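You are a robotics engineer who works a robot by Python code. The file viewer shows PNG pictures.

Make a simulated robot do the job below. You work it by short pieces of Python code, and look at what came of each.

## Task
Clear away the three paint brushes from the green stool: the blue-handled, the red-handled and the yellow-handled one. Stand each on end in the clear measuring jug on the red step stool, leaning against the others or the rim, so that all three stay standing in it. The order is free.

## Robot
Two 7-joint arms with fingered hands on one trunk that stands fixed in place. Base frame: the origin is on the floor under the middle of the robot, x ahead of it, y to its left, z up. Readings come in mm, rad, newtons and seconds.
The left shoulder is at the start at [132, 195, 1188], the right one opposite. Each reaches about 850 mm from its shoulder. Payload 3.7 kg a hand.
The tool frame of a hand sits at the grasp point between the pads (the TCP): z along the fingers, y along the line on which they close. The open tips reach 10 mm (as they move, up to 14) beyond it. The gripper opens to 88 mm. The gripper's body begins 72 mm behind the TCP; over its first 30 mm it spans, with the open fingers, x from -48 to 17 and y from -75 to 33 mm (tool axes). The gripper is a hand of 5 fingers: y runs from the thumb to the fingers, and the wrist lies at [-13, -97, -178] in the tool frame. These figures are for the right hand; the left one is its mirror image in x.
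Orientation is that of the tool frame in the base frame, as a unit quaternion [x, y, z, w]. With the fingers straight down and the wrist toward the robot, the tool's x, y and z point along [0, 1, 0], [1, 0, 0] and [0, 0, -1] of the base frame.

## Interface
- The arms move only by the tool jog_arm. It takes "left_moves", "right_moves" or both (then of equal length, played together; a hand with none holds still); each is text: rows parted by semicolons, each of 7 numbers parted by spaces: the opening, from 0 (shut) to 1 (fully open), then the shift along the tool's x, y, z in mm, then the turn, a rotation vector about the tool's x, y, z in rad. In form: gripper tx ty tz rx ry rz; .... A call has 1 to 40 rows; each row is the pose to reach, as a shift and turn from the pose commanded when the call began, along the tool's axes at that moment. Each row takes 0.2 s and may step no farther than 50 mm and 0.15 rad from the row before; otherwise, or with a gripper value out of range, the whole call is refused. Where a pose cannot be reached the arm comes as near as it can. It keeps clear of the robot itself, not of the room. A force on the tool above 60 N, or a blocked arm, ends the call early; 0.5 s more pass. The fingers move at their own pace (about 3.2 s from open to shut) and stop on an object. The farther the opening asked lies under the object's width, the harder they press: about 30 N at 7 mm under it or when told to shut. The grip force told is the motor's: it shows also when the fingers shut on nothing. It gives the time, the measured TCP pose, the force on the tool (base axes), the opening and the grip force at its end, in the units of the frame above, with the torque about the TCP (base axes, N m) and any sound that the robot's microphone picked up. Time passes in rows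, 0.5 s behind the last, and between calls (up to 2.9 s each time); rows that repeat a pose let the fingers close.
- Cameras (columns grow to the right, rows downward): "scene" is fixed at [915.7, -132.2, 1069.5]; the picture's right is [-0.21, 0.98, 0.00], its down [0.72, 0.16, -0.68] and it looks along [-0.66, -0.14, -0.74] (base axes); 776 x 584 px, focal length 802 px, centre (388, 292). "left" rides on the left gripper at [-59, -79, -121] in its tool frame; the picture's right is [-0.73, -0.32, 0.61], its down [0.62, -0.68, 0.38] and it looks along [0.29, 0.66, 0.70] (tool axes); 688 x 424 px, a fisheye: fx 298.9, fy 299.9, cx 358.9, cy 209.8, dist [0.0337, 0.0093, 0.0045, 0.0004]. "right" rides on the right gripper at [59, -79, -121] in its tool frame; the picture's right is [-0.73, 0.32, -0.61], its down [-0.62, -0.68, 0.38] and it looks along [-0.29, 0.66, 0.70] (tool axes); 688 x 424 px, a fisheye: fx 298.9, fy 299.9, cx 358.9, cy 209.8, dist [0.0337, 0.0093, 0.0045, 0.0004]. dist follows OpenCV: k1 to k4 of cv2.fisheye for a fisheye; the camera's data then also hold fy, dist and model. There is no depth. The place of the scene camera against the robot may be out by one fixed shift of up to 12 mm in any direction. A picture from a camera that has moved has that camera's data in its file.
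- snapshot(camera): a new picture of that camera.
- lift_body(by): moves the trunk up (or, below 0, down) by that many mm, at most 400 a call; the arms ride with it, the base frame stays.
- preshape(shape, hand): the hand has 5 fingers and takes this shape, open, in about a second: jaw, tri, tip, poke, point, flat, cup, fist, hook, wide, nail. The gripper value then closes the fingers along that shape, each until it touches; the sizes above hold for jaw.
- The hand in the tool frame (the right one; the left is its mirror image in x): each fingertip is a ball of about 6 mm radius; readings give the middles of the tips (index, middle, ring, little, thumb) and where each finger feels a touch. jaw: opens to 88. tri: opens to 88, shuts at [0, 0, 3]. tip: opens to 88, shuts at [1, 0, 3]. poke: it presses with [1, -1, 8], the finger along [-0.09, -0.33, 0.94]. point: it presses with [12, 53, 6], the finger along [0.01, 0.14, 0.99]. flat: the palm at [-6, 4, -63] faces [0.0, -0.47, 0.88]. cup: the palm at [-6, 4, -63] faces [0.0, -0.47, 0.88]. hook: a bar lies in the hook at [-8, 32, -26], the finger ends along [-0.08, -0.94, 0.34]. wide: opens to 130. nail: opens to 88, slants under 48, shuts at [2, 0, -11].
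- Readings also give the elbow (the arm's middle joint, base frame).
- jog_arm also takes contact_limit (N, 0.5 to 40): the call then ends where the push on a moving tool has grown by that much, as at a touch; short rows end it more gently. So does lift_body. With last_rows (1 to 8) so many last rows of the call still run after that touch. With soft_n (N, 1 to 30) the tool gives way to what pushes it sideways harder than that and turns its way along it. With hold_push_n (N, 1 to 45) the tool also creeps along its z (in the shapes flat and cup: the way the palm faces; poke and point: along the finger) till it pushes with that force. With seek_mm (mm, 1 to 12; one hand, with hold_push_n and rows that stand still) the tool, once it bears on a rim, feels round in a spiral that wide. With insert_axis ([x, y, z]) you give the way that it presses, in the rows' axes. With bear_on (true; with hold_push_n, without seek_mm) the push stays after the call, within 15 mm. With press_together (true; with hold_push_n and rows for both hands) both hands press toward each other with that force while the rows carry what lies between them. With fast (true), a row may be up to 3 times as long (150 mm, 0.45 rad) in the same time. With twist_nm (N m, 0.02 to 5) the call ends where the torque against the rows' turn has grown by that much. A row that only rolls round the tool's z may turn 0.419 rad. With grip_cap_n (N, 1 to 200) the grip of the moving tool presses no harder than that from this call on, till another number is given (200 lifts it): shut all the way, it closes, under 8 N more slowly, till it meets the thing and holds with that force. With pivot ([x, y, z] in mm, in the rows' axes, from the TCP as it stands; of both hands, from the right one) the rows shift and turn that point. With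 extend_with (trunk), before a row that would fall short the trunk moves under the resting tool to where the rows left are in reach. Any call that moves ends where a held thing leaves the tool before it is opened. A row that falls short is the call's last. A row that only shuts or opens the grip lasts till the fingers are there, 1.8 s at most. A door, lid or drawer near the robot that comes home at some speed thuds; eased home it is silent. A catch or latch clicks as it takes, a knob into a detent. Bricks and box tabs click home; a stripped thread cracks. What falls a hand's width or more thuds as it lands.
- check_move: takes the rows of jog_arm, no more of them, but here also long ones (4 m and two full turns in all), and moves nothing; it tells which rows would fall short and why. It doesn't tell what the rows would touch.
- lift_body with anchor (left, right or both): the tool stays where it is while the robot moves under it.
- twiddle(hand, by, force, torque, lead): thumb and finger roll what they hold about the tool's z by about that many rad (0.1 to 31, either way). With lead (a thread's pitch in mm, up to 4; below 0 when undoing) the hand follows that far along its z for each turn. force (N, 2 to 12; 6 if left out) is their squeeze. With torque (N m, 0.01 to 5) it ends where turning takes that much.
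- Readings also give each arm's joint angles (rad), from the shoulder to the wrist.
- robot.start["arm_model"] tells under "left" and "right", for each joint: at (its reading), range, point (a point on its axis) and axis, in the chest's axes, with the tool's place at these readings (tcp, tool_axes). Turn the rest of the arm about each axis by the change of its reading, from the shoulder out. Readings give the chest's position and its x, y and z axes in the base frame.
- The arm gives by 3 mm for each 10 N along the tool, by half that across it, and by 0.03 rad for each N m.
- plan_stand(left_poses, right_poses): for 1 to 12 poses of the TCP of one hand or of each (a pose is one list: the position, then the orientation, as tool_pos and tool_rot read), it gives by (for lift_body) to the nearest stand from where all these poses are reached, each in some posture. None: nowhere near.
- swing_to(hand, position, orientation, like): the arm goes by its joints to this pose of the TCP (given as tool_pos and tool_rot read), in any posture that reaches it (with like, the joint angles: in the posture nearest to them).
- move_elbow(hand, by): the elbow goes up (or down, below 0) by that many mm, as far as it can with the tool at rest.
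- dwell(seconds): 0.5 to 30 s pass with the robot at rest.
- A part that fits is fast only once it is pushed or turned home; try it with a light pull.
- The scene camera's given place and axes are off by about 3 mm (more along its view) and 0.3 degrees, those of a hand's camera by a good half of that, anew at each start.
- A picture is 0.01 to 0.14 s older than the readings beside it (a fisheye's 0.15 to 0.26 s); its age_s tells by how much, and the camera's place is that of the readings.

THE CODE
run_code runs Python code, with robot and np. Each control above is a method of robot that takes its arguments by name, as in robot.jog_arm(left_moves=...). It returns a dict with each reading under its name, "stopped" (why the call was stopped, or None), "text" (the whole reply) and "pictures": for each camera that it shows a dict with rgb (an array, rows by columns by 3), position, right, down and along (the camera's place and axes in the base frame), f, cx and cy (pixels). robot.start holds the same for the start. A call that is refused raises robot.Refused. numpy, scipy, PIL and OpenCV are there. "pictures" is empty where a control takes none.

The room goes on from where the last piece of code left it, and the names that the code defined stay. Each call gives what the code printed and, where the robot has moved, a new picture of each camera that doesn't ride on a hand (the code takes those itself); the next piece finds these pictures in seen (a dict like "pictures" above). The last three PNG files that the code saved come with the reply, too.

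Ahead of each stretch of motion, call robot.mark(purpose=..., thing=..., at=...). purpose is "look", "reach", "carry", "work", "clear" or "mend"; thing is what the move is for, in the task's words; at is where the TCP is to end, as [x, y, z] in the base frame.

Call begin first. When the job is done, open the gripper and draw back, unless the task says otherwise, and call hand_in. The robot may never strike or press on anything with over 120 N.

Request:
begin()

```text
The code runs in /workdir/runs/start0.
time: 0.0
left_tool_pos: [294.7, -48.3, 667.2]
left_tool_rot: [0.707, 0.707, 0.0, 0.0]
left_wrist_force: [-0.3, 0.0, -0.3]
left_ft_torque: [0.0, 0.0, 0.04]
left_gripper_width: 87.4
left_grip_force: 0.1
left_shape: jaw
left_fingertips: [[-4.7, 49.3, 2.1], [8.5, 49.8, 2.8], [23.3, 49.7, -0.1], [36.7, 48.4, -15.7], [0.4, -50.2, 0.3]]
left_joint angles: [-0.01, 0.199, -1.059, 1.913, -0.735, -1.295, 1.134]
left_elbow: [53.8, 231.1, 864.0]
right_tool_pos: [337.4, -453.3, 661.2]
right_tool_rot: [0.707, 0.707, -0.001, 0.0]
right_wrist_force: [-0.1, -0.3, 0.7]
right_ft_torque: [0.02, 0.01, 0.01]
right_gripper_width: 87.3
right_grip_force: 0.0
right_shape: jaw
right_fingertips: [[5.3, 48.9, 2.0], [-8.8, 49.9, 2.8], [-23.3, 49.7, 0.1], [-35.9, 47.6, -15.5], [0.4, -49.4, 1.4]]
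right_joint angles: [-0.562, 0.88, 0.168, 1.758, 0.775, -0.333, 0.12]
right_elbow: [-3.9, -454.4, 1025.9]
trunk travel left (down, up): [-208.0, 207.0]
chest position: [113.2, -0.3, 1193.5]
chest axes: [[0.961, 0.0, -0.2764], [0.0, 1.0, 0.0], [0.2764, 0.0, 0.961]]
at 0 s; pictures: scene
```

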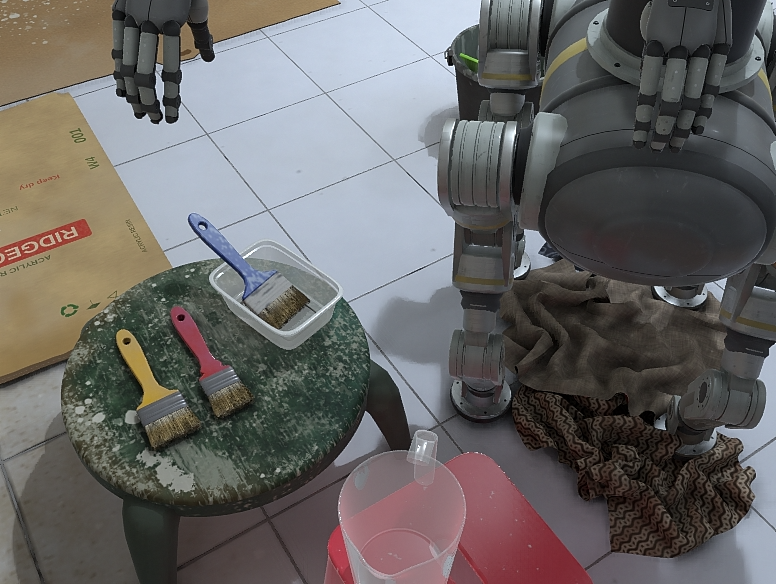

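```python
from PIL import Image
import cv2
print(robot.start.keys())
print(robot.start['arm_model'])
P={}
for c in ['scene','left','right']:
    r=robot.snapshot(camera=c)
    p=r['pictures'][c]; P[c]=p
    print(c,{k:v for k,v in p.items() if k!='rgb'})
Image.fromarray(P['scene']['rgb']).resize((1552,1168),Image.LANCZOS).save('s.png')
Image.fromarray(P['left']['rgb']).resize((1376,848),Image.LANCZOS).save('l.png')
Image.fromarray(P['right']['rgb']).resize((1376,848),Image.LANCZOS).save('r.png')
```

```text
dict_keys(['stopped', 'text', 'time', 'left_tool_pos', 'left_tool_rot', 'left_wrist_force', 'left_ft_torque', 'left_gripper_width', 'left_grip_force', 'left_shape', 'left_fingertips', 'left_joint angles', 'left_elbow', 'right_tool_pos', 'right_tool_rot', 'right_wrist_force', 'right_ft_torque', 'right_gripper_width', 'right_grip_force', 'right_shape', 'right_fingertips', 'right_joint angles', 'right_elbow', 'trunk travel left (down, up)', 'chest position', 'chest axes', 'pictures', 'arm_model'])
{'left': {'at': [-0.00977, 0.19897, -1.06011, 1.91236, -0.73426, -1.29521, 1.13429], 'range': [[-1.15192, 2.96706], [-0.40143, 2.56563], [-2.56563, 2.56563], [0.03491, 2.51327], [-2.86234, 2.86234], [-2.00713, 2.00713], [-3.00197, 3.00197]], 'point': [[20.0, 125.0, 0.0], [20.0, 195.0, 0.0], [19.1, 214.7, -97.9], [31.4, 235.1, -331.5], [81.5, 146.4, -345.2], [178.0, -35.8, -311.4], [222.0, -35.8, -344.5]], 'axis': [[0.0, -1.0, 0.0], [1.0, 0.0, -0.0097], [0.0095, -0.1977, 0.9802], [-0.8733, -0.4791, -0.0882], [-0.4621, 0.872, -0.1614], [-0.5449, -0.4228, -0.7241], [-0.799, 0.0, 0.6013]], 'slides': [False, False, False, False, False, False, False], 'tcp': [320.3, -48.4, -455.6], 'tool_axes': [[0.0, 1.0, 0.0], [0.9611, 0.0, 0.2762], [0.2762, 0.0, -0.9611]]}, 'right': {'at': [-0.5613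, 0.87947, 0.16738, 1.75772, 0.77545, -0.33353, 0.12043], 'range': [[-1.15192, 2.96706], [-0.40143, 2.56563], [-2.56563, 2.56563], [0.03491, 2.51327], [-2.86234, 2.86234], [-2.00713, 2.00713], [-3.00197, 3.00197]], 'point': [[20.0, -125.0, 0.0], [20.0, -195.0, 0.0], [-13.9, -271.9, -53.9], [-65.8, -454.6, -192.1], [22.6, -474.0, -240.7], [221.1, -465.9, -305.2], [265.1, -466.0, -338.3]], 'axis': [[0.0, -1.0, 0.0], [-0.8466, 0.0, 0.5323], [-0.3394, -0.7704, -0.5398], [0.2633, -0.6287, 0.7317], [0.9504, 0.0388, -0.3087], [0.0721, -0.9927, 0.097], [0.799, -0.0008, -0.6014]], 'slides': [False, False, False, False, False, False, False], 'tcp': [363.4, -453.5, -449.4], 'tool_axes': [[0.0002, 1.0, -0.001], [0.9611, 0.0, 0.2762], [0.2762, -0.001, -0.9611]]}}
scene {'position': array([ 915.7, -132.2, 1069.5]), 'right': array([-0.2148,  0.9766,  0.    ]), 'down': array([ 0.7205,  0.1585, -0.6751]), 'along': array([-0.6593, -0.145 , -0.7377]), 'f': 802.3, 'cx': 388.0, 'cy': 292.0, 'age_s': 0.025}
left {'position': array([ 215.6, -105.4,  787.7]), 'right': array([-0.3237, -0.7253, -0.6076]), 'down': array([-0.6812,  0.6243, -0.3824]), 'along': array([ 0.6568,  0.29  , -0.6961]), 'f': 298.9, 'cx': 358.9, 'cy': 209.8, 'fy': 299.9, 'dist': array([0.0337, 0.0093, 0.0045, 0.0004]), 'model': 'fisheye', 'age_s': 0.16}
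right {'position': array([ 258.8, -393. ,  781.8]), 'right': array([ 0.324 , -0.7253,  0.6073]), 'down': array([-0.6805, -0.6246, -0.383 ]), 'along': array([ 0.6571, -0.2892, -0.6961]), 'f': 298.9, 'cx': 358.9, 'cy': 209.8, 'fy': 299.9, 'dist': array([0.0337, 0.0093, 0.0045, 0.0004]), 'model': 'fisheye', 'age_s': 0.187}
at 0 s; pictures: s.png, l.png, r.png
```

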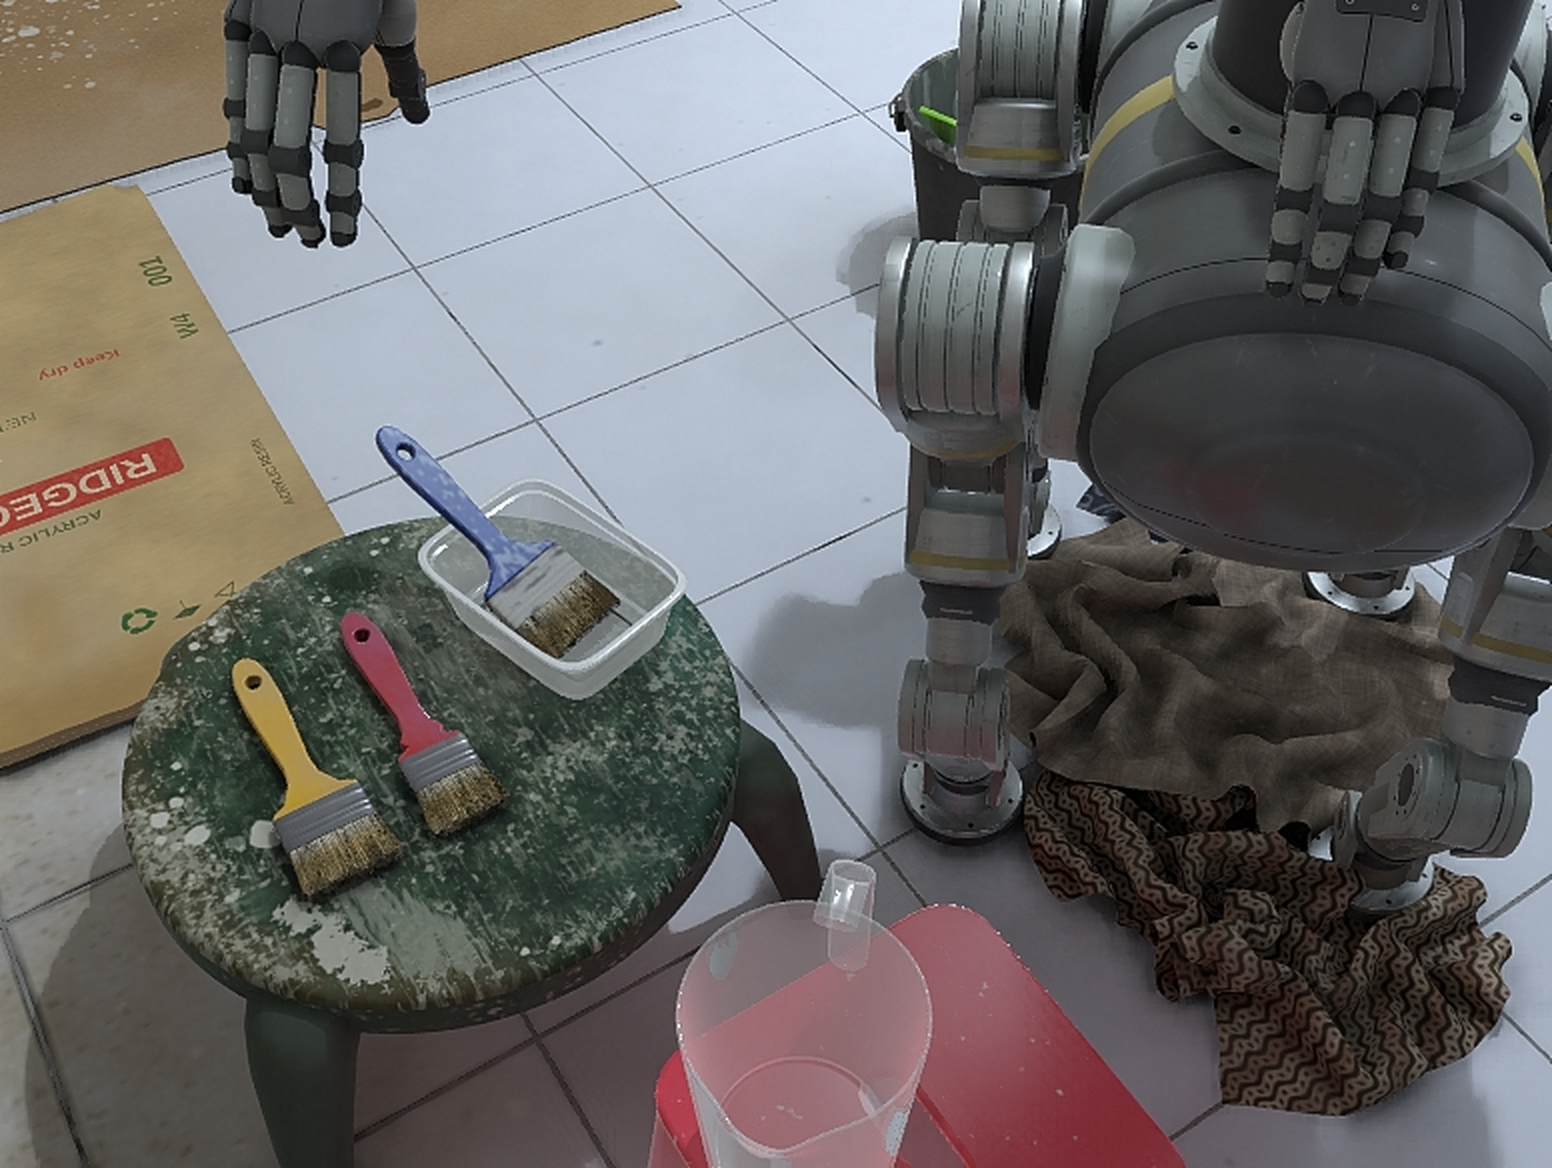

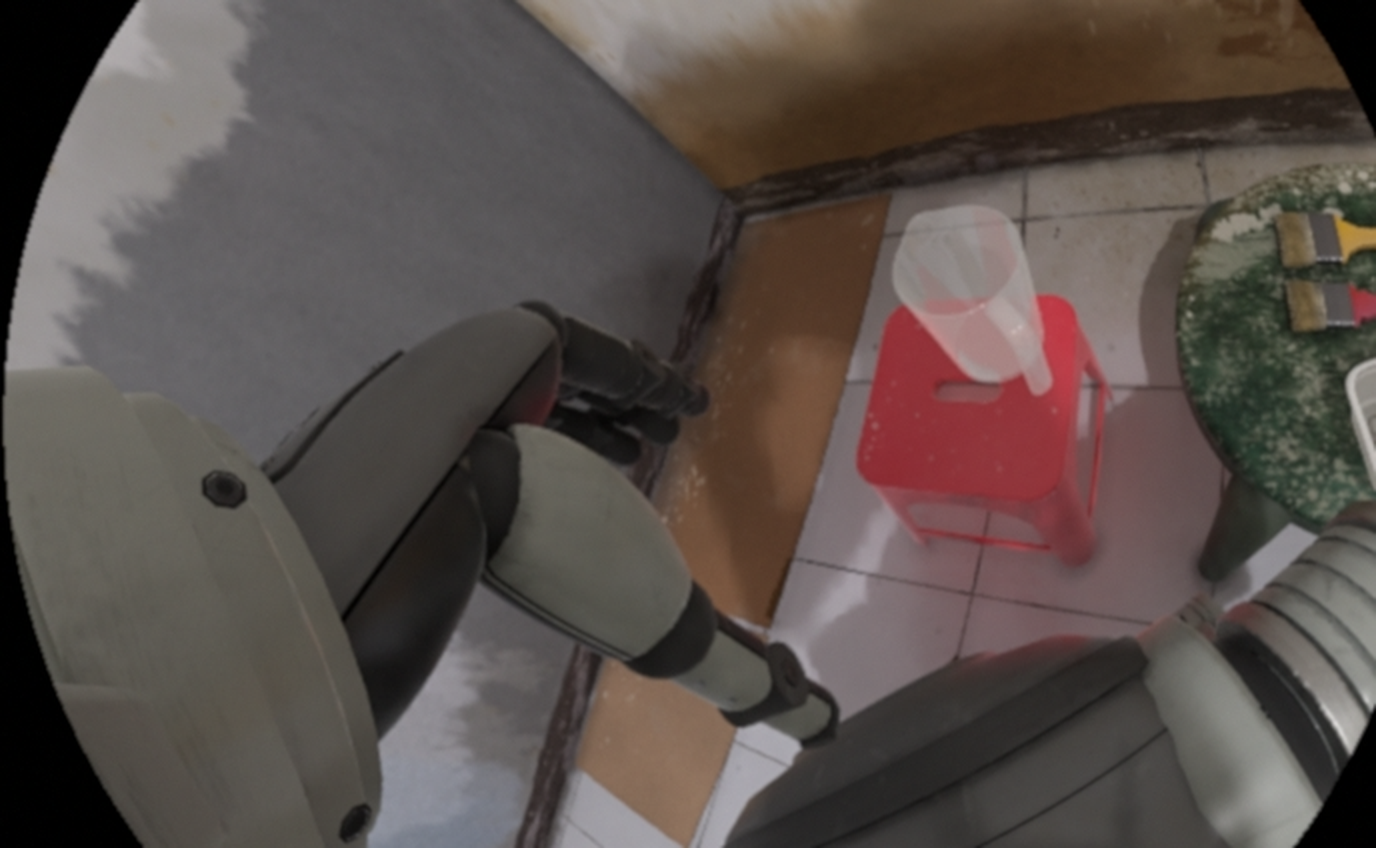

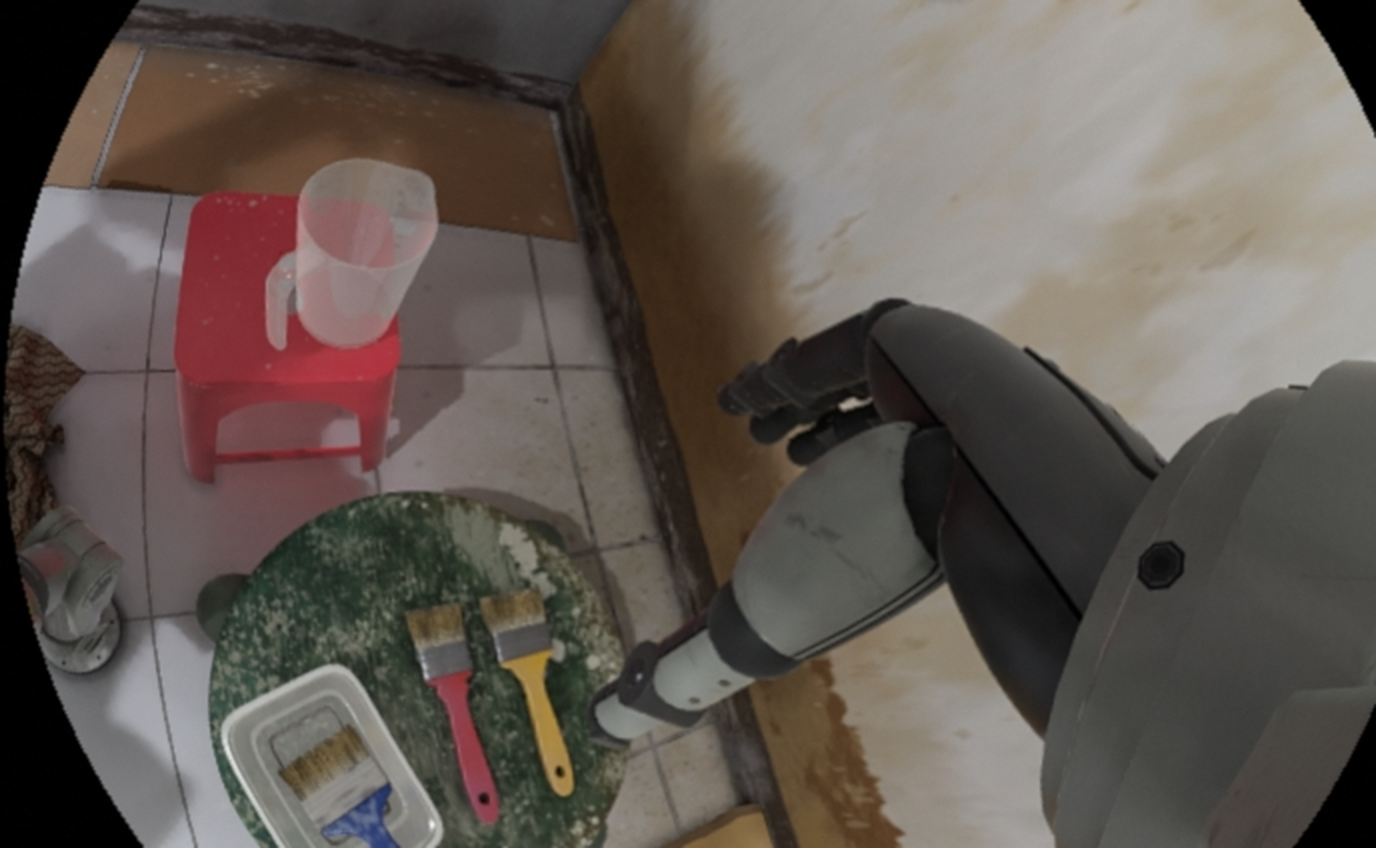

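```python
from scipy.spatial.transform import Rotation as Rot, Slerp
from scipy.optimize import least_squares
from PIL import ImageDraw
def ray(p,u,v):
    if p.get('model')=='fisheye':
        x=(u-p['cx'])/p['f']; y=(v-p['cy'])/p['fy']
        td=np.hypot(x,y); k=p['dist']; t=td
        for _ in range(30):
            t=t-(t*(1+k[0]*t**2+k[1]*t**4+k[2]*t**6+k[3]*t**8)-td)/(1+3*k[0]*t**2+5*k[1]*t**4+7*k[2]*t**6+9*k[3]*t**8)
        d=np.sin(t)*(x/td*p['right']+y/td*p['down'])+np.cos(t)*p['along']
    else:
        d=(u-p['cx'])/p['f']*p['right']+(v-p['cy'])/p['f']*p['down']+p['along']
    return np.array(p['position'],float),d/np.linalg.norm(d)
def proj(p,X):
    d=np.array(X,float)-p['position']
    x,y,z=d@p['right'],d@p['down'],d@p['along']
    if p.get('model')=='fisheye':
        r=np.hypot(x,y); t=np.arctan2(r,z); k=p['dist']
        td=t*(1+k[0]*t**2+k[1]*t**4+k[2]*t**6+k[3]*t**8)
        return np.stack([p['cx']+p['f']*td*x/r,p['cy']+p['fy']*td*y/r],-1)
    return np.stack([p['cx']+p['f']*x/z,p['cy']+p['f']*y/z],-1)
def tri(obs):
    A=np.zeros((3,3));b=np.zeros(3);rs=[]
    for p,u,v in obs:
        o,d=ray(p,u,v); M=np.eye(3)-np.outer(d,d); A+=M;b+=M@o; rs.append((o,M))
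    X=np.linalg.solve(A,b)
    return X.round(1),[round(float(np.linalg.norm(M@(X-o))),1) for o,M in rs]
def onz(p,u,v,z):
    o,d=ray(p,u,v); return o+d*(z-o[2])/d[2]
def crop(p,box,s,name,pts=None,grid=20):
    im=Image.fromarray(p['rgb']).crop(box); im=im.resize((im.width*s,im.height*s),Image.BICUBIC)
    d=ImageDraw.Draw(im)
    if grid:
        for u in range((box[0]//grid+1)*grid,box[2],grid):
            x=(u-box[0]+.5)*s; d.line([x,0,x,10],fill='yellow'); d.text((x+2,10),str(u),fill='yellow')
            for v in range((box[1]//grid+1)*grid,box[3],grid):
                y=(v-box[1]+.5)*s; d.ellipse([x-1,y-1,x+1,y+1],fill='cyan')
        for v in range((box[1]//grid+1)*grid,box[3],grid):
            y=(v-box[1]+.5)*s; d.line([0,y,10,y],fill='yellow'); d.text((12,y-5),str(v),fill='yellow')
    if pts is not None:
        for X in pts:
            u,v=proj(p,X); x=(u-box[0]+.5)*s;y=(v-box[1]+.5)*s
            d.ellipse([x-2,y-2,x+2,y+2],fill='magenta')
    im.save(name)
crop(P['scene'],(90,190,370,470),4,'a.png')
crop(P['right'],(90,230,330,424),5,'b.png')
crop(P['left'],(568,60,688,280),5,'c.png')
```

```text
at 0 s; pictures: a.png, b.png, c.png
```

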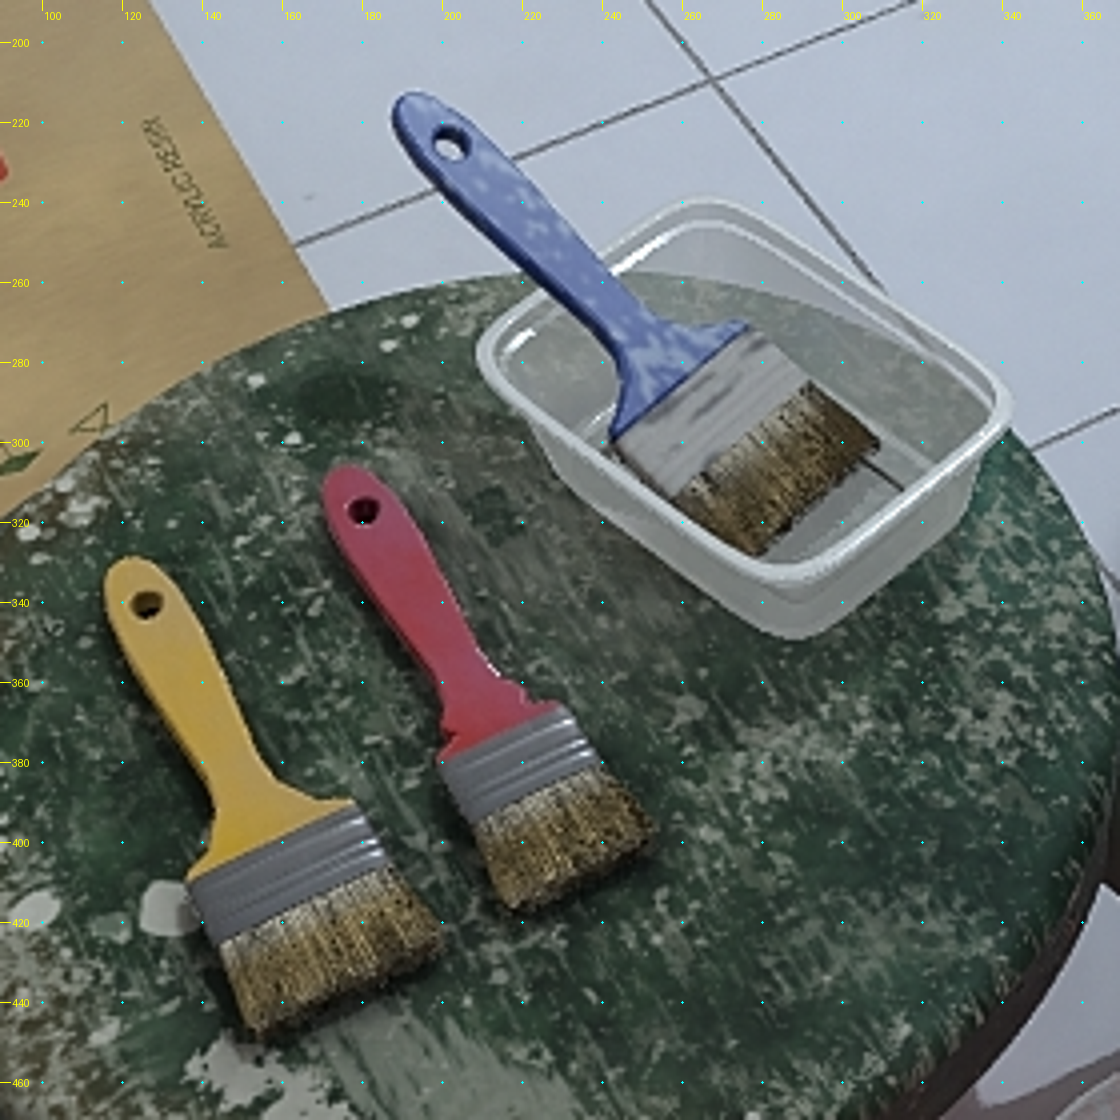

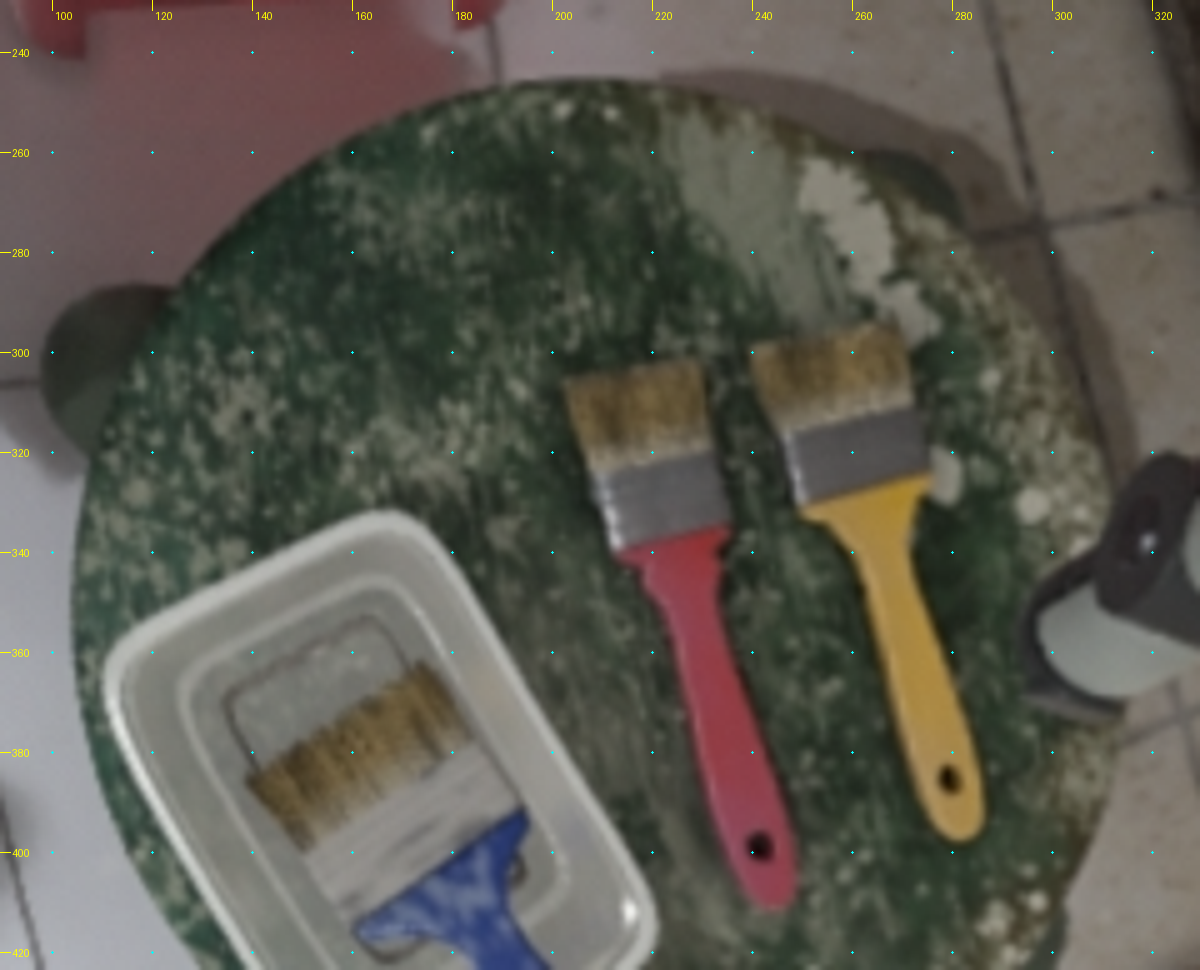

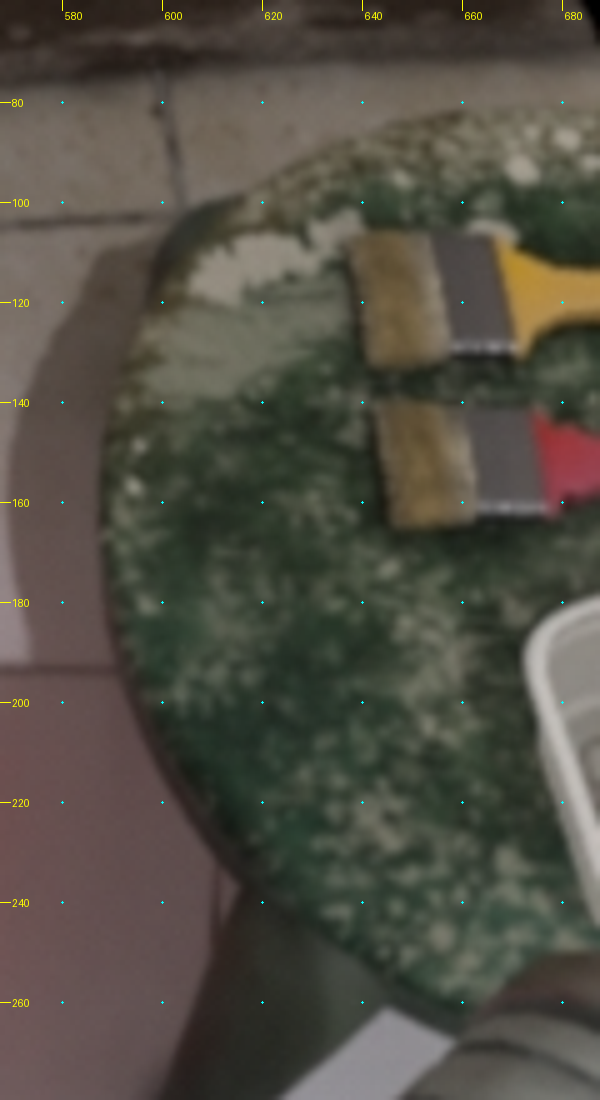

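```python
S,Rr,L=P['scene'],P['right'],P['left']
def cs(x,y): return (S,90+x/4-.5,190+y/4-.5)
def cr(x,y): return (Rr,90+x/5-.5,230+y/5-.5)
def cl(x,y): return (L,568+x/5-.5,60+y/5-.5)
pts={
'yhole':[cs(147,604),cr(949,779)],
'rhole':[cs(363,510),cr(759,846)],
'yend':[cs(127,557),cr(964,842)],
'rend':[cs(343,465),cr(776,911)],
'yfer_a':[cs(187,880),cr(930,475),cl(495,236)],
'yfer_b':[cs(353,801),cr(802,508),cl(517,356)],
'rfer_a':[cs(440,760),cr(728,524),cl(534,408)],
'rfer_b':[cs(562,704),cr(614,551),cl(548,516)],
'ybr_a':[cs(250,1035),cr(900,322),cl(352,233)],
'ybr_b':[cs(444,945),cr(750,346),cl(368,366)],
'rbr_a':[cs(505,910),cr(702,360),cl(380,403)],
'rbr_b':[cs(655,830),cr(565,380),cl(395,528)],
'spot1':[cs(36,913),cr(1032,505),cl(521,168)],
'spot2':[cs(163,905),cr(944,475)],
'bfer_a':[cs(612,436),cr(524,808)],
'bfer_b':[cs(750,326),cr(354,932)],
'bbr_a':[cs(757,555),cr(424,660)],
'bbr_b':[cs(880,440),cr(246,782)],
'tubc':[cs(795,575),cr(392,520),cl(535,640)],
'tubc2':[cs(1003,405),cr(113,670)],
'tubc3':[cs(485,355),cr(650,930)],
}
for k,o in pts.items():
    print(k,*tri(o), tri(o[1:]) if len(o)>2 else '')
crop(P['scene'],(300,404,620,584),4,'a.png')
crop(P['right'],(70,60,240,250),6,'b.png')
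crop(P['left'],(410,90,580,290),6,'c.png')
```

```text
yhole [ 311. -637.  207.] [1.6, 1.6] 
rhole [ 254.2 -581.   206. ] [1.5, 1.5] 
yend [ 291.2 -654.6  204.9] [1.9, 1.9] 
rend [ 235.  -597.6  205.1] [2.2, 2.2] 
yfer_a [ 414.9 -574.3  210.3] [2.1, 0.9, 2.0] (array([ 413.3, -572.7,  215.4]), [0.6, 0.6])
yfer_b [ 374.8 -534.3  208.3] [1.3, 1.5, 0.3] (array([ 376. , -536.7,  204.5]), [0.0, 0.0])
rfer_a [ 354.2 -512.5  212.6] [2.9, 0.7, 2.4] (array([ 353.1, -512. ,  217.5]), [0.2, 0.2])
rfer_b [ 322.4 -481.4  209.3] [1.8, 0.8, 1.0] (array([ 322.4, -482.1,  209.9]), [0.1, 0.1])
ybr_a [ 462.6 -533.2  208.3] [3.1, 0.9, 2.8] (array([ 460.2, -532. ,  214.7]), [0.6, 0.6])
ybr_b [ 418.3 -486.4  205.4] [1.6, 0.6, 1.1] (array([ 418. , -486.8,  206.7]), [0.1, 0.1])
rbr_a [ 402.5 -472.8  207.7] [3.0, 0.9, 2.2] (array([ 401.6, -473.1,  211.2]), [0.2, 0.2])
rbr_b [ 364.  -434.   208.1] [1.1, 1.3, 1.3] (array([ 364.1, -434.6,  208.1]), [1.2, 1.2])
spot1 [ 430.6 -622.8  199.5] [2.9, 1.2, 2.5] (array([ 428.7, -621. ,  205.2]), [0.8, 0.8])
spot2 [ 420.1 -582.3  198.8] [0.9, 0.9] 
bfer_a [ 227.  -493.3  236.3] [1.4, 1.4] 
bfer_b [ 161.8 -464.9  231.7] [2.1, 2.1] 
bbr_a [ 250.6 -439.3  212.7] [5.2, 5.2] 
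bbr_b [ 181.9 -412.6  203.9] [2.5, 2.5] 
tubc [ 286.5 -407.9  255.7] [3.5, 1.9, 3.1] (array([ 285.8, -408.2,  261.3]), [1.4, 1.4])
tubc2 [ 193.8 -360.1  247.7] [1.2, 1.2] 
tubc3 [ 211.6 -545.1  250.3] [2.6, 2.6]
at 0 s; pictures: a.png, b.png, c.png
```

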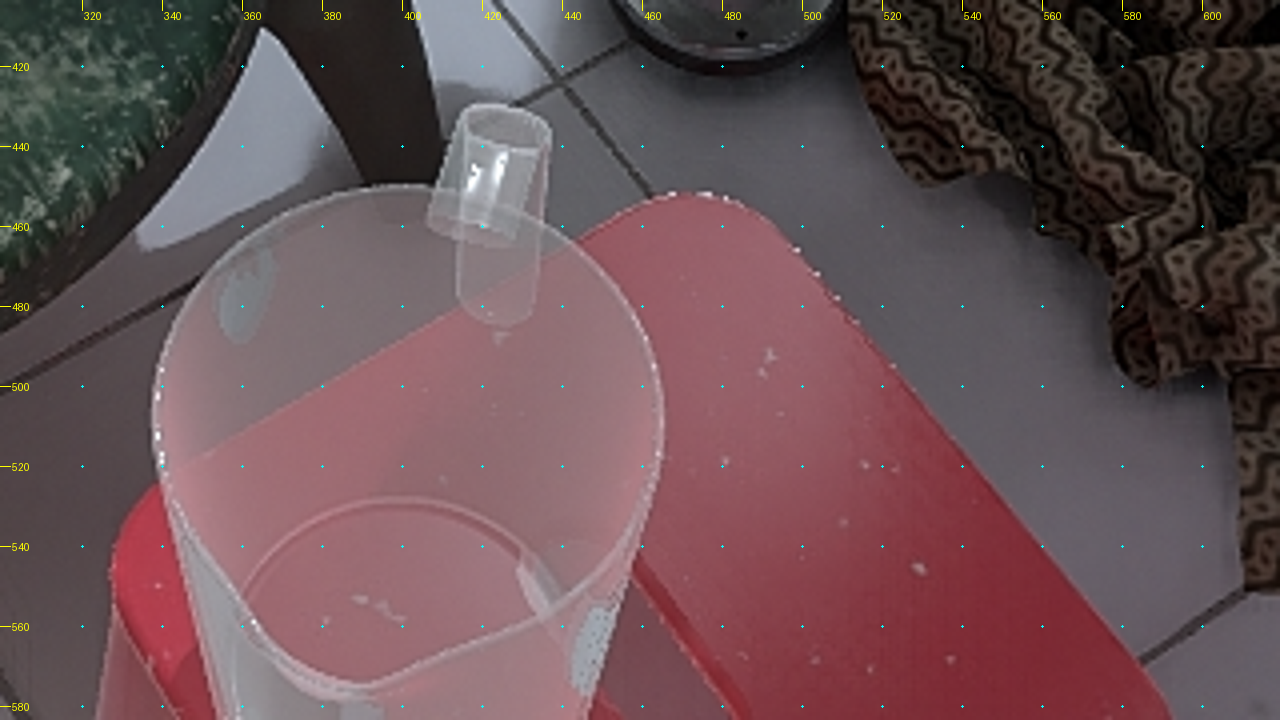

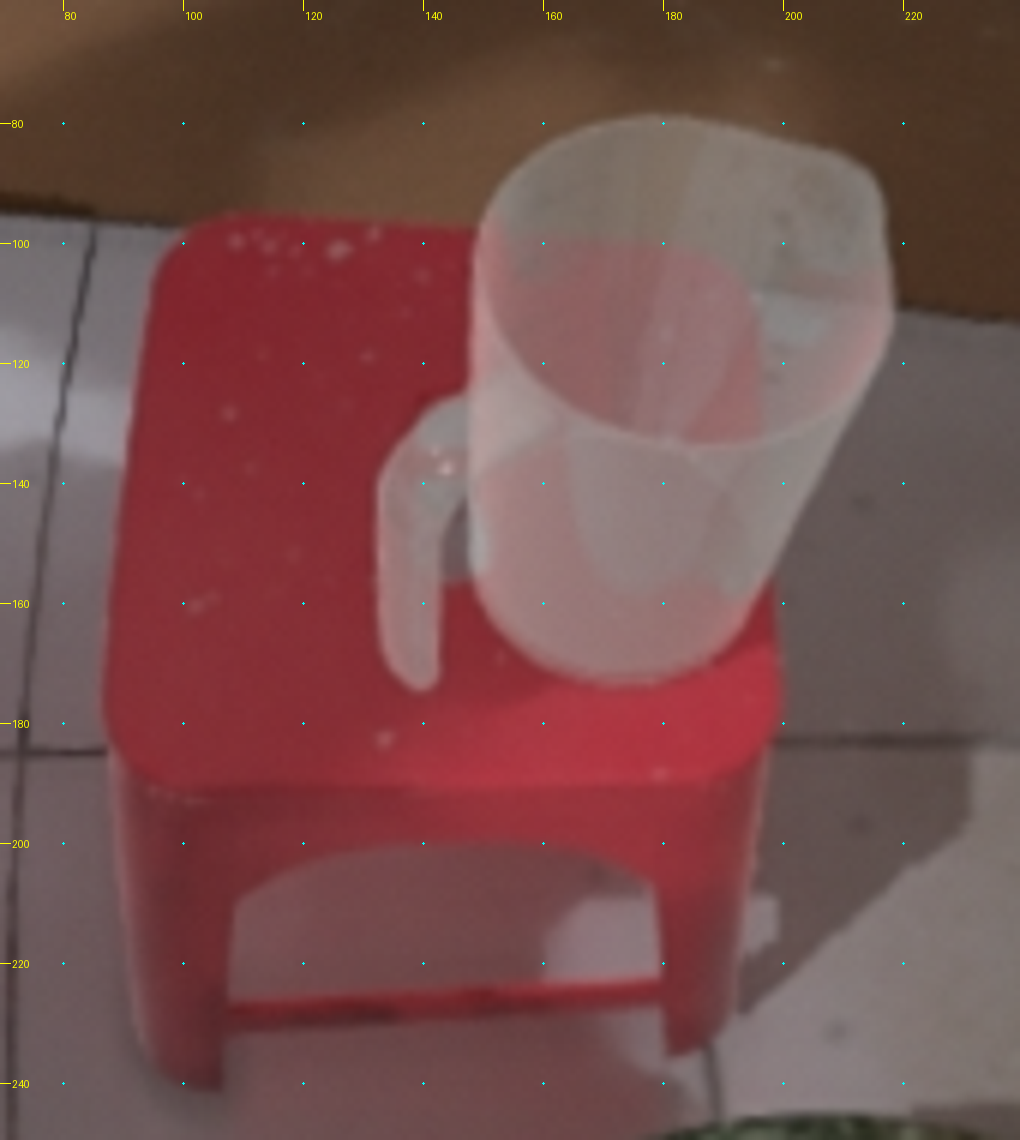

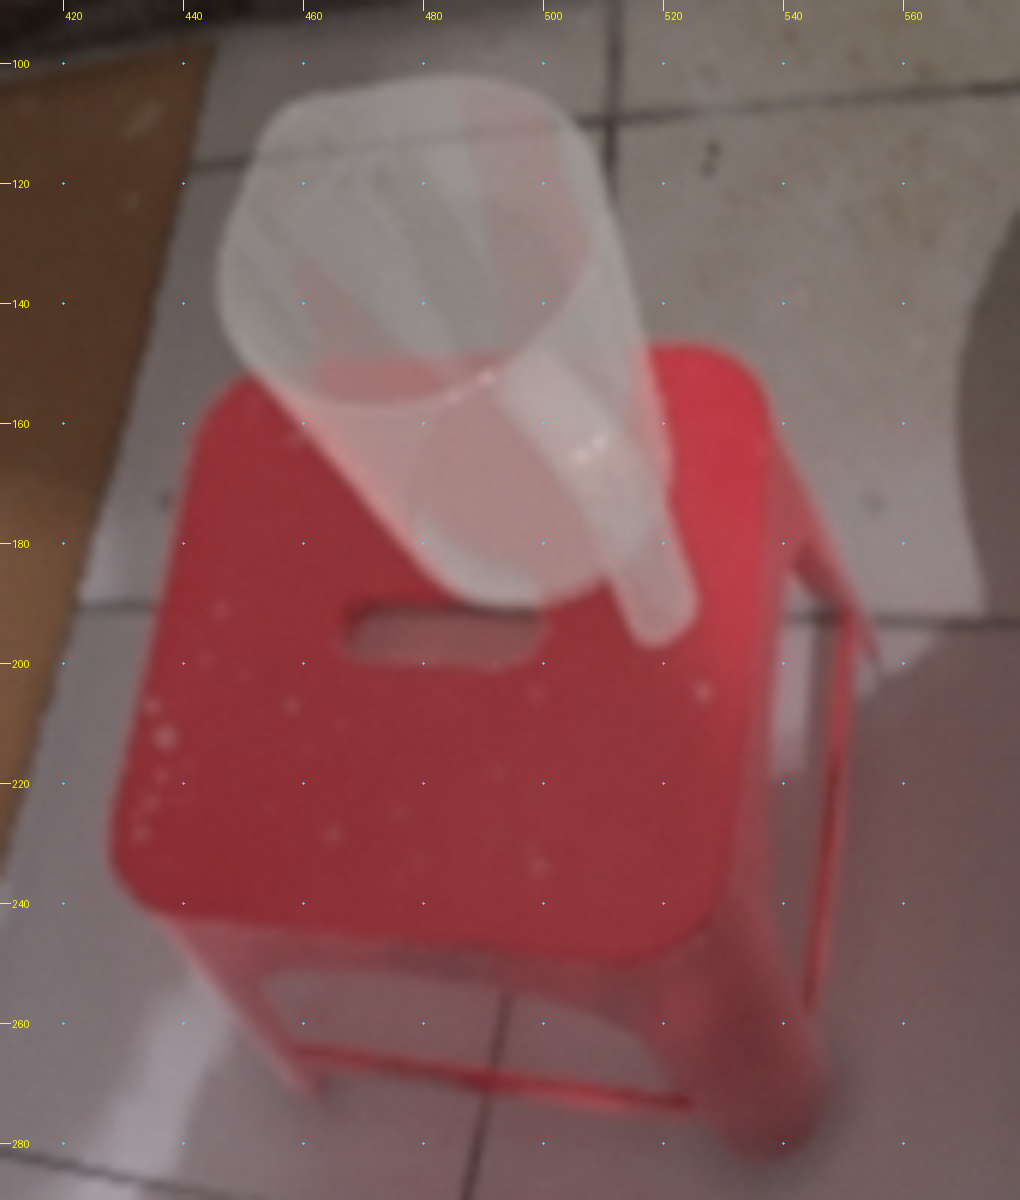

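```python
def cs(x,y): return (S,300+x/4-.5,404+y/4-.5)
def cr(x,y): return (Rr,70+x/6-.5,60+y/6-.5)
def cl(x,y): return (L,410+x/6-.5,90+y/6-.5)
print(tri([cr(338,249),cl(165,738)]),tri([cr(385,740),cl(703,692),cs(499,338)]),tri([cr(230,412),cl(333,834),cs(919,568)]), tri([cr(660,772),cl(693,369),cs(158,586)]))
rim=[cs(154,420),cs(175,310),cs(250,228),cs(330,193),cs(400,185),cs(550,222),cs(620,290),cs(662,400),cs(650,490),cs(168,495),
 cr(475,250),cr(510,175),cr(580,128),cr(660,115),cr(520,370),cr(600,425),cr(720,447),cr(820,420),cr(880,360),
 cl(218,280),cl(245,360),cl(320,402),cl(400,403),cl(520,355),cl(585,270),cl(595,170),cl(540,95)]
def fitc(obs,x0):
    def f(x): return [np.hypot(*(onz(p,u,v,x[2])[:2]-x[:2]))-x[3] for p,u,v in obs]
    r=least_squares(f,x0); return r.x.round(1),np.round(r.fun,1)
print(fitc(rim,[550,-200,380,60]))
print(fitc(rim[10:],[550,-200,380,60]))
bot=[cs(245,595),cs(300,525),cs(400,497),cs(490,525),cs(545,590),cr(475,590),cr(520,655),cr(620,685),cr(720,655),cl(450,590),cl(510,606),cl(580,595),cl(410,490)]
print(fitc(bot,[550,-200,220,45]))
print('spout',tri([cs(345,692),cr(868,165),cl(280,105)]))
print('handle end',tri([cs(495,322),cr(418,688),cl(660,645)]))
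```

```text
(array([574.1, -40.4, 237.8]), [1.3, 1.3]) (array([ 458.4, -192.4,  232.4]), [1.3, 2.4, 2.5]) (array([503.3, -66.8, 233.6]), [1.3, 2.2, 2.3]) (array([ 540.6, -267.2,  221.9]), [23.2, 18.6, 6.8])
(array([ 560.9, -199.8,  381.1,   59.3]), array([-2.2, -1.2, -1.1, -1.2, -1.2,  1.5,  1.8,  2.7,  2.6, -1.4,  0.9,
       -0.3, -0.7, -1.2,  1.5,  1.6,  1.6,  1.5,  1. , -0.1, -0.8, -2.4,
       -3.3, -1.5, -1.3,  0.5,  3. ]))
(array([ 560.2, -201.4,  382.6,   59.4]), array([ 1.5,  0.4, -0.2, -1.1,  1.8,  1.5,  0.9,  0.4, -0.3,  0.8,  0.7,
       -0.7, -1.9, -1.1, -1.9, -1.3,  0.6]))
(array([ 560. , -200.3,  231.3,   47.8]), array([-3.5, -0.7,  0.7,  1. , -0.4,  2.4,  2.2,  0.2,  2.5, -0.1, -2.5,
       -2.4,  0.7]))
spout (array([ 632.5, -202.6,  382.8]), [6.0, 2.3, 4.3])
handle end (array([ 468.9, -192.3,  256. ]), [2.9, 4.1, 2.7])
at 0 s; pictures: none, as the robot has not moved
```

```python
def Rm(x,z):
    z=np.array(z,float);z/=np.linalg.norm(z);x=np.array(x,float);x-=z*(x@z);x/=np.linalg.norm(x)
    return np.stack([x,np.cross(z,x),z],1)
def pose(p,R): return [float(v) for v in p]+[float(v) for v in Rot.from_matrix(R).as_quat()]
by=np.array([440.4-291.2,-509.8+654.6,0]);print(np.linalg.norm(by));by/=np.linalg.norm(by)
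br=np.array([383.2-235,-453.4+597.6,0]);print(np.linalg.norm(br));br/=np.linalg.norm(br)
print(by,br)
gy=np.array([291.2,-654.6,207])+by*50
gr=np.array([235,-597.6,207])+br*50
for nm,g,b in [('y',gy,by),('r',gr,br)]:
  for sg in (1,-1):
    for a in (0,20,40):
        z=np.array([0,0,-1])*np.cos(np.radians(a))+b*np.sin(np.radians(a))
        r=robot.plan_stand(right_poses=[pose(g,Rm(sg*b,z))])
        print(nm,sg,a,r['text'])
```

```text
207.9126739763596
206.77736820068102
[0.71760897 0.69644624 0.        ] [0.71671287 0.69736839 0.        ]
y 1 0 by: None
y 1 20 by: None
y 1 40 by: None
y -1 0 by: None
y -1 20 by: None
y -1 40 by: None
r 1 0 by: None
r 1 20 by: None
r 1 40 by: None
r -1 0 by: None
r -1 20 by: None
r -1 40 by: None
at 0 s; pictures: scene
```

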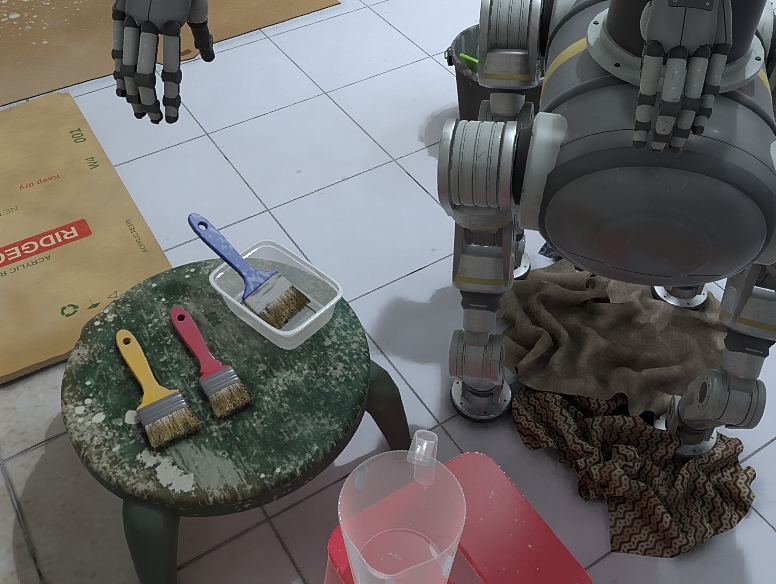

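```python
R0=Rm([0,1,0],[0,0,-1])
for p in [(337,-453,661),(337,-453,450),(337,-453,350),(337,-453,300),(337,-453,250),(337,-453,207),(280,-400,207),(270,-560,250),(270,-560,207),(395,-555,207),(340,-497,207)]:
    print(p,robot.plan_stand(right_poses=[pose(p,R0)])['text'],robot.plan_stand(right_poses=[pose(p,Rm(by,[0,0,-1]))])['text'])
st=robot.start
def rel(p0,R0,p,R,g):
    return ' '.join('%.4f'%v for v in [g,*(R0.T@(np.array(p)-p0)),*Rot.from_matrix(R0.T@R).as_rotvec()])
p0=np.array(st['right_tool_pos']);Rs=Rot.from_quat(st['right_tool_rot']).as_matrix()
r=robot.check_move(right_moves=rel(p0,Rs,gy,Rm(by,[0,0,-1]),1));print(r['text'])
r=robot.check_move(right_moves=rel(p0,Rs,gr,Rm(by,[0,0,-1]),1));print(r['text'])
```

```text
(337, -453, 661) by: 0.0 by: 0.0
(337, -453, 450) by: -200.0 by: -100.0
(337, -453, 350) by: -200.0 by: -200.0
(337, -453, 300) by: -200.0 by: -200.0
(337, -453, 250) by: None by: -200.0
(337, -453, 207) by: None by: None
(280, -400, 207) by: None by: None
(270, -560, 250) by: None by: None
(270, -560, 207) by: None by: None
(395, -555, 207) by: None by: None
(340, -497, 207) by: None by: None
right hand would fall short: row 1 (row 1: the arm is stretched; short by 268.0 mm and 0.436 rad; no clear posture reaches the last pose from here; with extend_with the robot looks for a place from which the rows are in reach)
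right fingertips at the last pose, as now bent (base frame): [[366.0, -651.0, 205.0], [356.0, -662.0, 204.0], [346.0, -672.0, 207.0], [336.0, -679.0, 223.0], [293.0, -584.0, 206.0]]
right hand would fall short: row 1 (row 1: the arm is stretched; short by 243.0 mm and 0.419 rad; no clear posture reaches the last pose from here; with extend_with the robot looks for a place from which the rows are in reach)
right fingertips at the last pose, as now bent (base frame): [[310.0, -594.0, 205.0], [300.0, -605.0, 204.0], [290.0, -615.0, 207.0], [279.0, -622.0, 223.0], [237.0, -527.0, 206.0]]
at 0 s; pictures: scene
```

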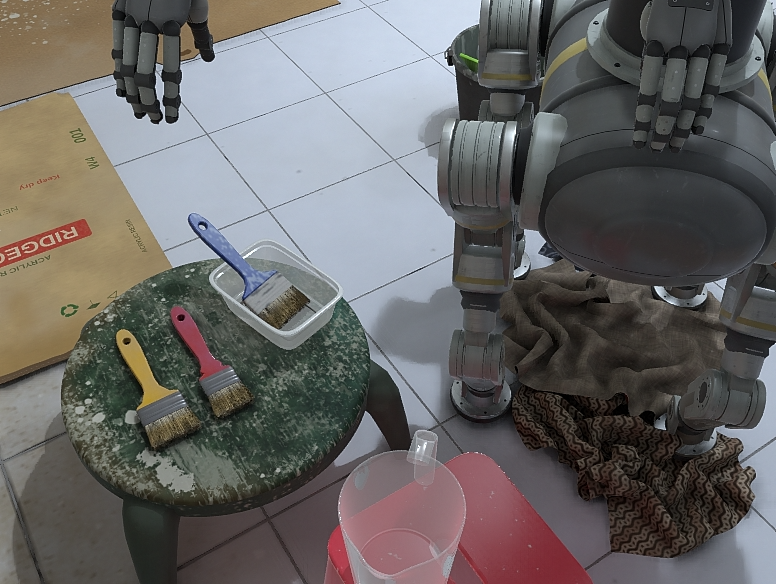

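```python
import time
t0=time.time()
Ry=Rm(by,[0,0,-1])
W=np.array([-13,-97,-178.])
def minz(x,y,R,lo=100,hi=500):
    if robot.plan_stand(right_poses=[pose((x,y,hi),R)])['by'] is None: return None
    while hi-lo>4:
        m=(hi+lo)/2
        b=robot.plan_stand(right_poses=[pose((x,y,m),R)])['by']
        if b is None: lo=m
        else: hi=m;bb=b
    return hi,bb
D=[]
for x,y in [(327,-620),(271,-563),(340,-497),(300,-300),(500,-300),(150,-450),(600,-450)]:
    r=minz(x,y,Ry);print(x,y,r,time.time()-t0)
    if r: D.append(np.array([x,y,r[0]])+Ry@W)
D=np.array(D)
r=least_squares(lambda q:np.linalg.norm(D-q[:3],axis=1)-q[3],[200,-195,980,640]);print(r.x,r.fun)
r=least_squares(lambda q:np.linalg.norm(D-[q[0],-195,q[1]],axis=1)-q[2],[200,980,640]);print(r.x,r.fun)
```

```text
327 -620 (312.5, -200.0) 1.0770657062530518
271 -563 (281.25, -200.0) 2.114142417907715
340 -497 (240.625, -200.0) 3.0949604511260986
300 -300 (478.125, -100.0) 4.089557647705078
500 -300 (331.25, -100.0) 5.132645130157471
150 -450 (259.375, -200.0) 6.164308786392212
600 -450 (278.125, -200.0) 7.192946434020996
[ 305.86457683 -381.14979189  563.86946343  206.42626788] [ -5.72637656 -11.11695806 -45.23987542 -18.17514492 -14.56388083
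  58.6051753   36.21706121]
[   848.64032854 430946.69624958 430457.5494727 ] [  -0.78283758   30.50414055   70.98764058 -166.52125732  -19.89059466
   52.51420783   33.18876699]
at 0 s; pictures: scene
```

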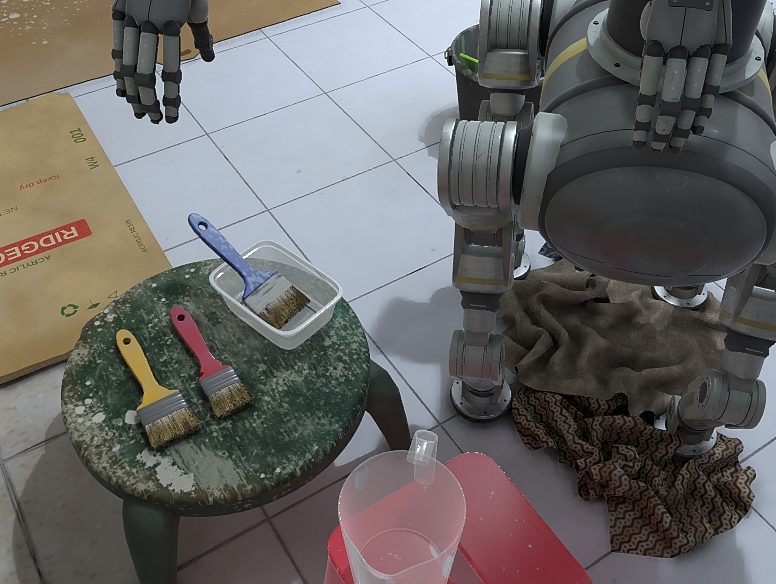

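```python
def minz(x,y,R,lo=150,hi=400,tol=1.):
    if robot.plan_stand(right_poses=[pose((x,y,hi),R)])['by'] is None: return None
    bb=None
    while hi-lo>tol:
        m=(hi+lo)/2
        b=robot.plan_stand(right_poses=[pose((x,y,m),R)])['by']
        if b is None: lo=m
        else: hi=m;bb=b
    return hi,bb
D=[]
for x,y in [(327,-620),(271,-563),(340,-497),(150,-500),(600,-500),(700,-450),(450,-700),(50,-600),(400,-440)]:
    r=minz(x,y,Ry);print(x,y,r)
    if r: D.append(np.array([x,y,r[0]])+Ry@W)
D=np.array(D)
r=least_squares(lambda q:np.linalg.norm(D-q[:3],axis=1)-q[3],[200,-195,980,640]);print(r.x,r.fun)
for z in (520,500,480,460,440,420,400,380,350,300,270,240):
    r=robot.check_move(right_moves=rel(p0,Rs,(327,-620,z),Ry,1));print(z,r['text'].split('\n')[0])
print([m for m in dir(robot) if not m.startswith('_')])
```

```text
327 -620 (311.1328125, -200.0)
271 -563 (279.8828125, -200.0)
340 -497 (239.84375, -200.0)
150 -500 (279.8828125, -200.0)
600 -500 (296.484375, -200.0)
700 -450 (335.546875, -200.0)
450 -700 (392.1875, -200.0)
50 -600 (399.0234375, -200.0)
400 -440 (220.3125, -200.0)
[ 278.69503639 -195.54499123  979.05576904  610.92328463] [ 0.03090725 -0.21634819  0.00617887  0.11815805  0.48604739 -0.25014096
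 -0.07436027  0.04020466 -0.1406468 ]
520 every row is in reach
500 every row is in reach
480 right hand would fall short: row 1 (row 1: the arm is stretched; short by 15.0 mm and 0.052 rad; the last pose is in reach with the trunk moved by -100.0 mm; with extend_with the robot looks for a place from which the rows are in reach)
460 right hand would fall short: row 1 (row 1: the arm is stretched; short by 32.0 mm and 0.087 rad; the last pose is in reach with the trunk moved by -100.0 mm; with extend_with the robot looks for a place from which the rows are in reach)
440 right hand would fall short: row 1 (row 1: the arm is stretched; short by 52.0 mm and 0.157 rad; the last pose is in reach with the trunk moved by -100.0 mm; with extend_with the robot looks for a place from which the rows are in reach)
420 right hand would fall short: row 1 (row 1: the arm is stretched; short by 69.0 mm and 0.192 rad; the last pose is in reach with the trunk moved by -150.0 mm; with extend_with the robot looks for a place from which the rows are in reach)
400 right hand would fall short: row 1 (row 1: the arm is stretched; short by 87.0 mm and 0.227 rad; the last pose is in reach with the trunk moved by -150.0 mm; with extend_with the robot looks for a place from which the rows are in reach)
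380 right hand would fall short: row 1 (row 1: the arm is stretched; short by 106.0 mm and 0.262 rad; the last pose is in reach with the trunk moved by -150.0 mm; with extend_with the robot looks for a place from which the rows are in reach)
350 right hand would fall short: row 1 (row 1: the arm is stretched; short by 134.0 mm and 0.297 rad; the last pose is in reach with the trunk moved by -200.0 mm; with extend_with the robot looks for a place from which the rows are in reach)
300 right hand would fall short: row 1 (row 1: the arm is stretched; short by 180.0 mm and 0.367 rad; the last pose is in reach with the trunk moved by -200.0 mm; with extend_with the robot looks for a place from which the rows are in reach)
270 right hand would fall short: row 1 (row 1: the arm is stretched; short by 209.0 mm and 0.384 rad; the last pose is in reach with the trunk moved by -200.0 mm; with extend_with the robot looks for a place from which the rows are in reach)
240 right hand would fall short: row 1 (row 1: the arm is stretched; short by 237.0 mm and 0.419 rad; no clear posture reaches the last pose from here; with extend_with the robot looks for a place from which the rows are in reach)
['Refused', 'start']
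at 0 s; pictures: scene
```

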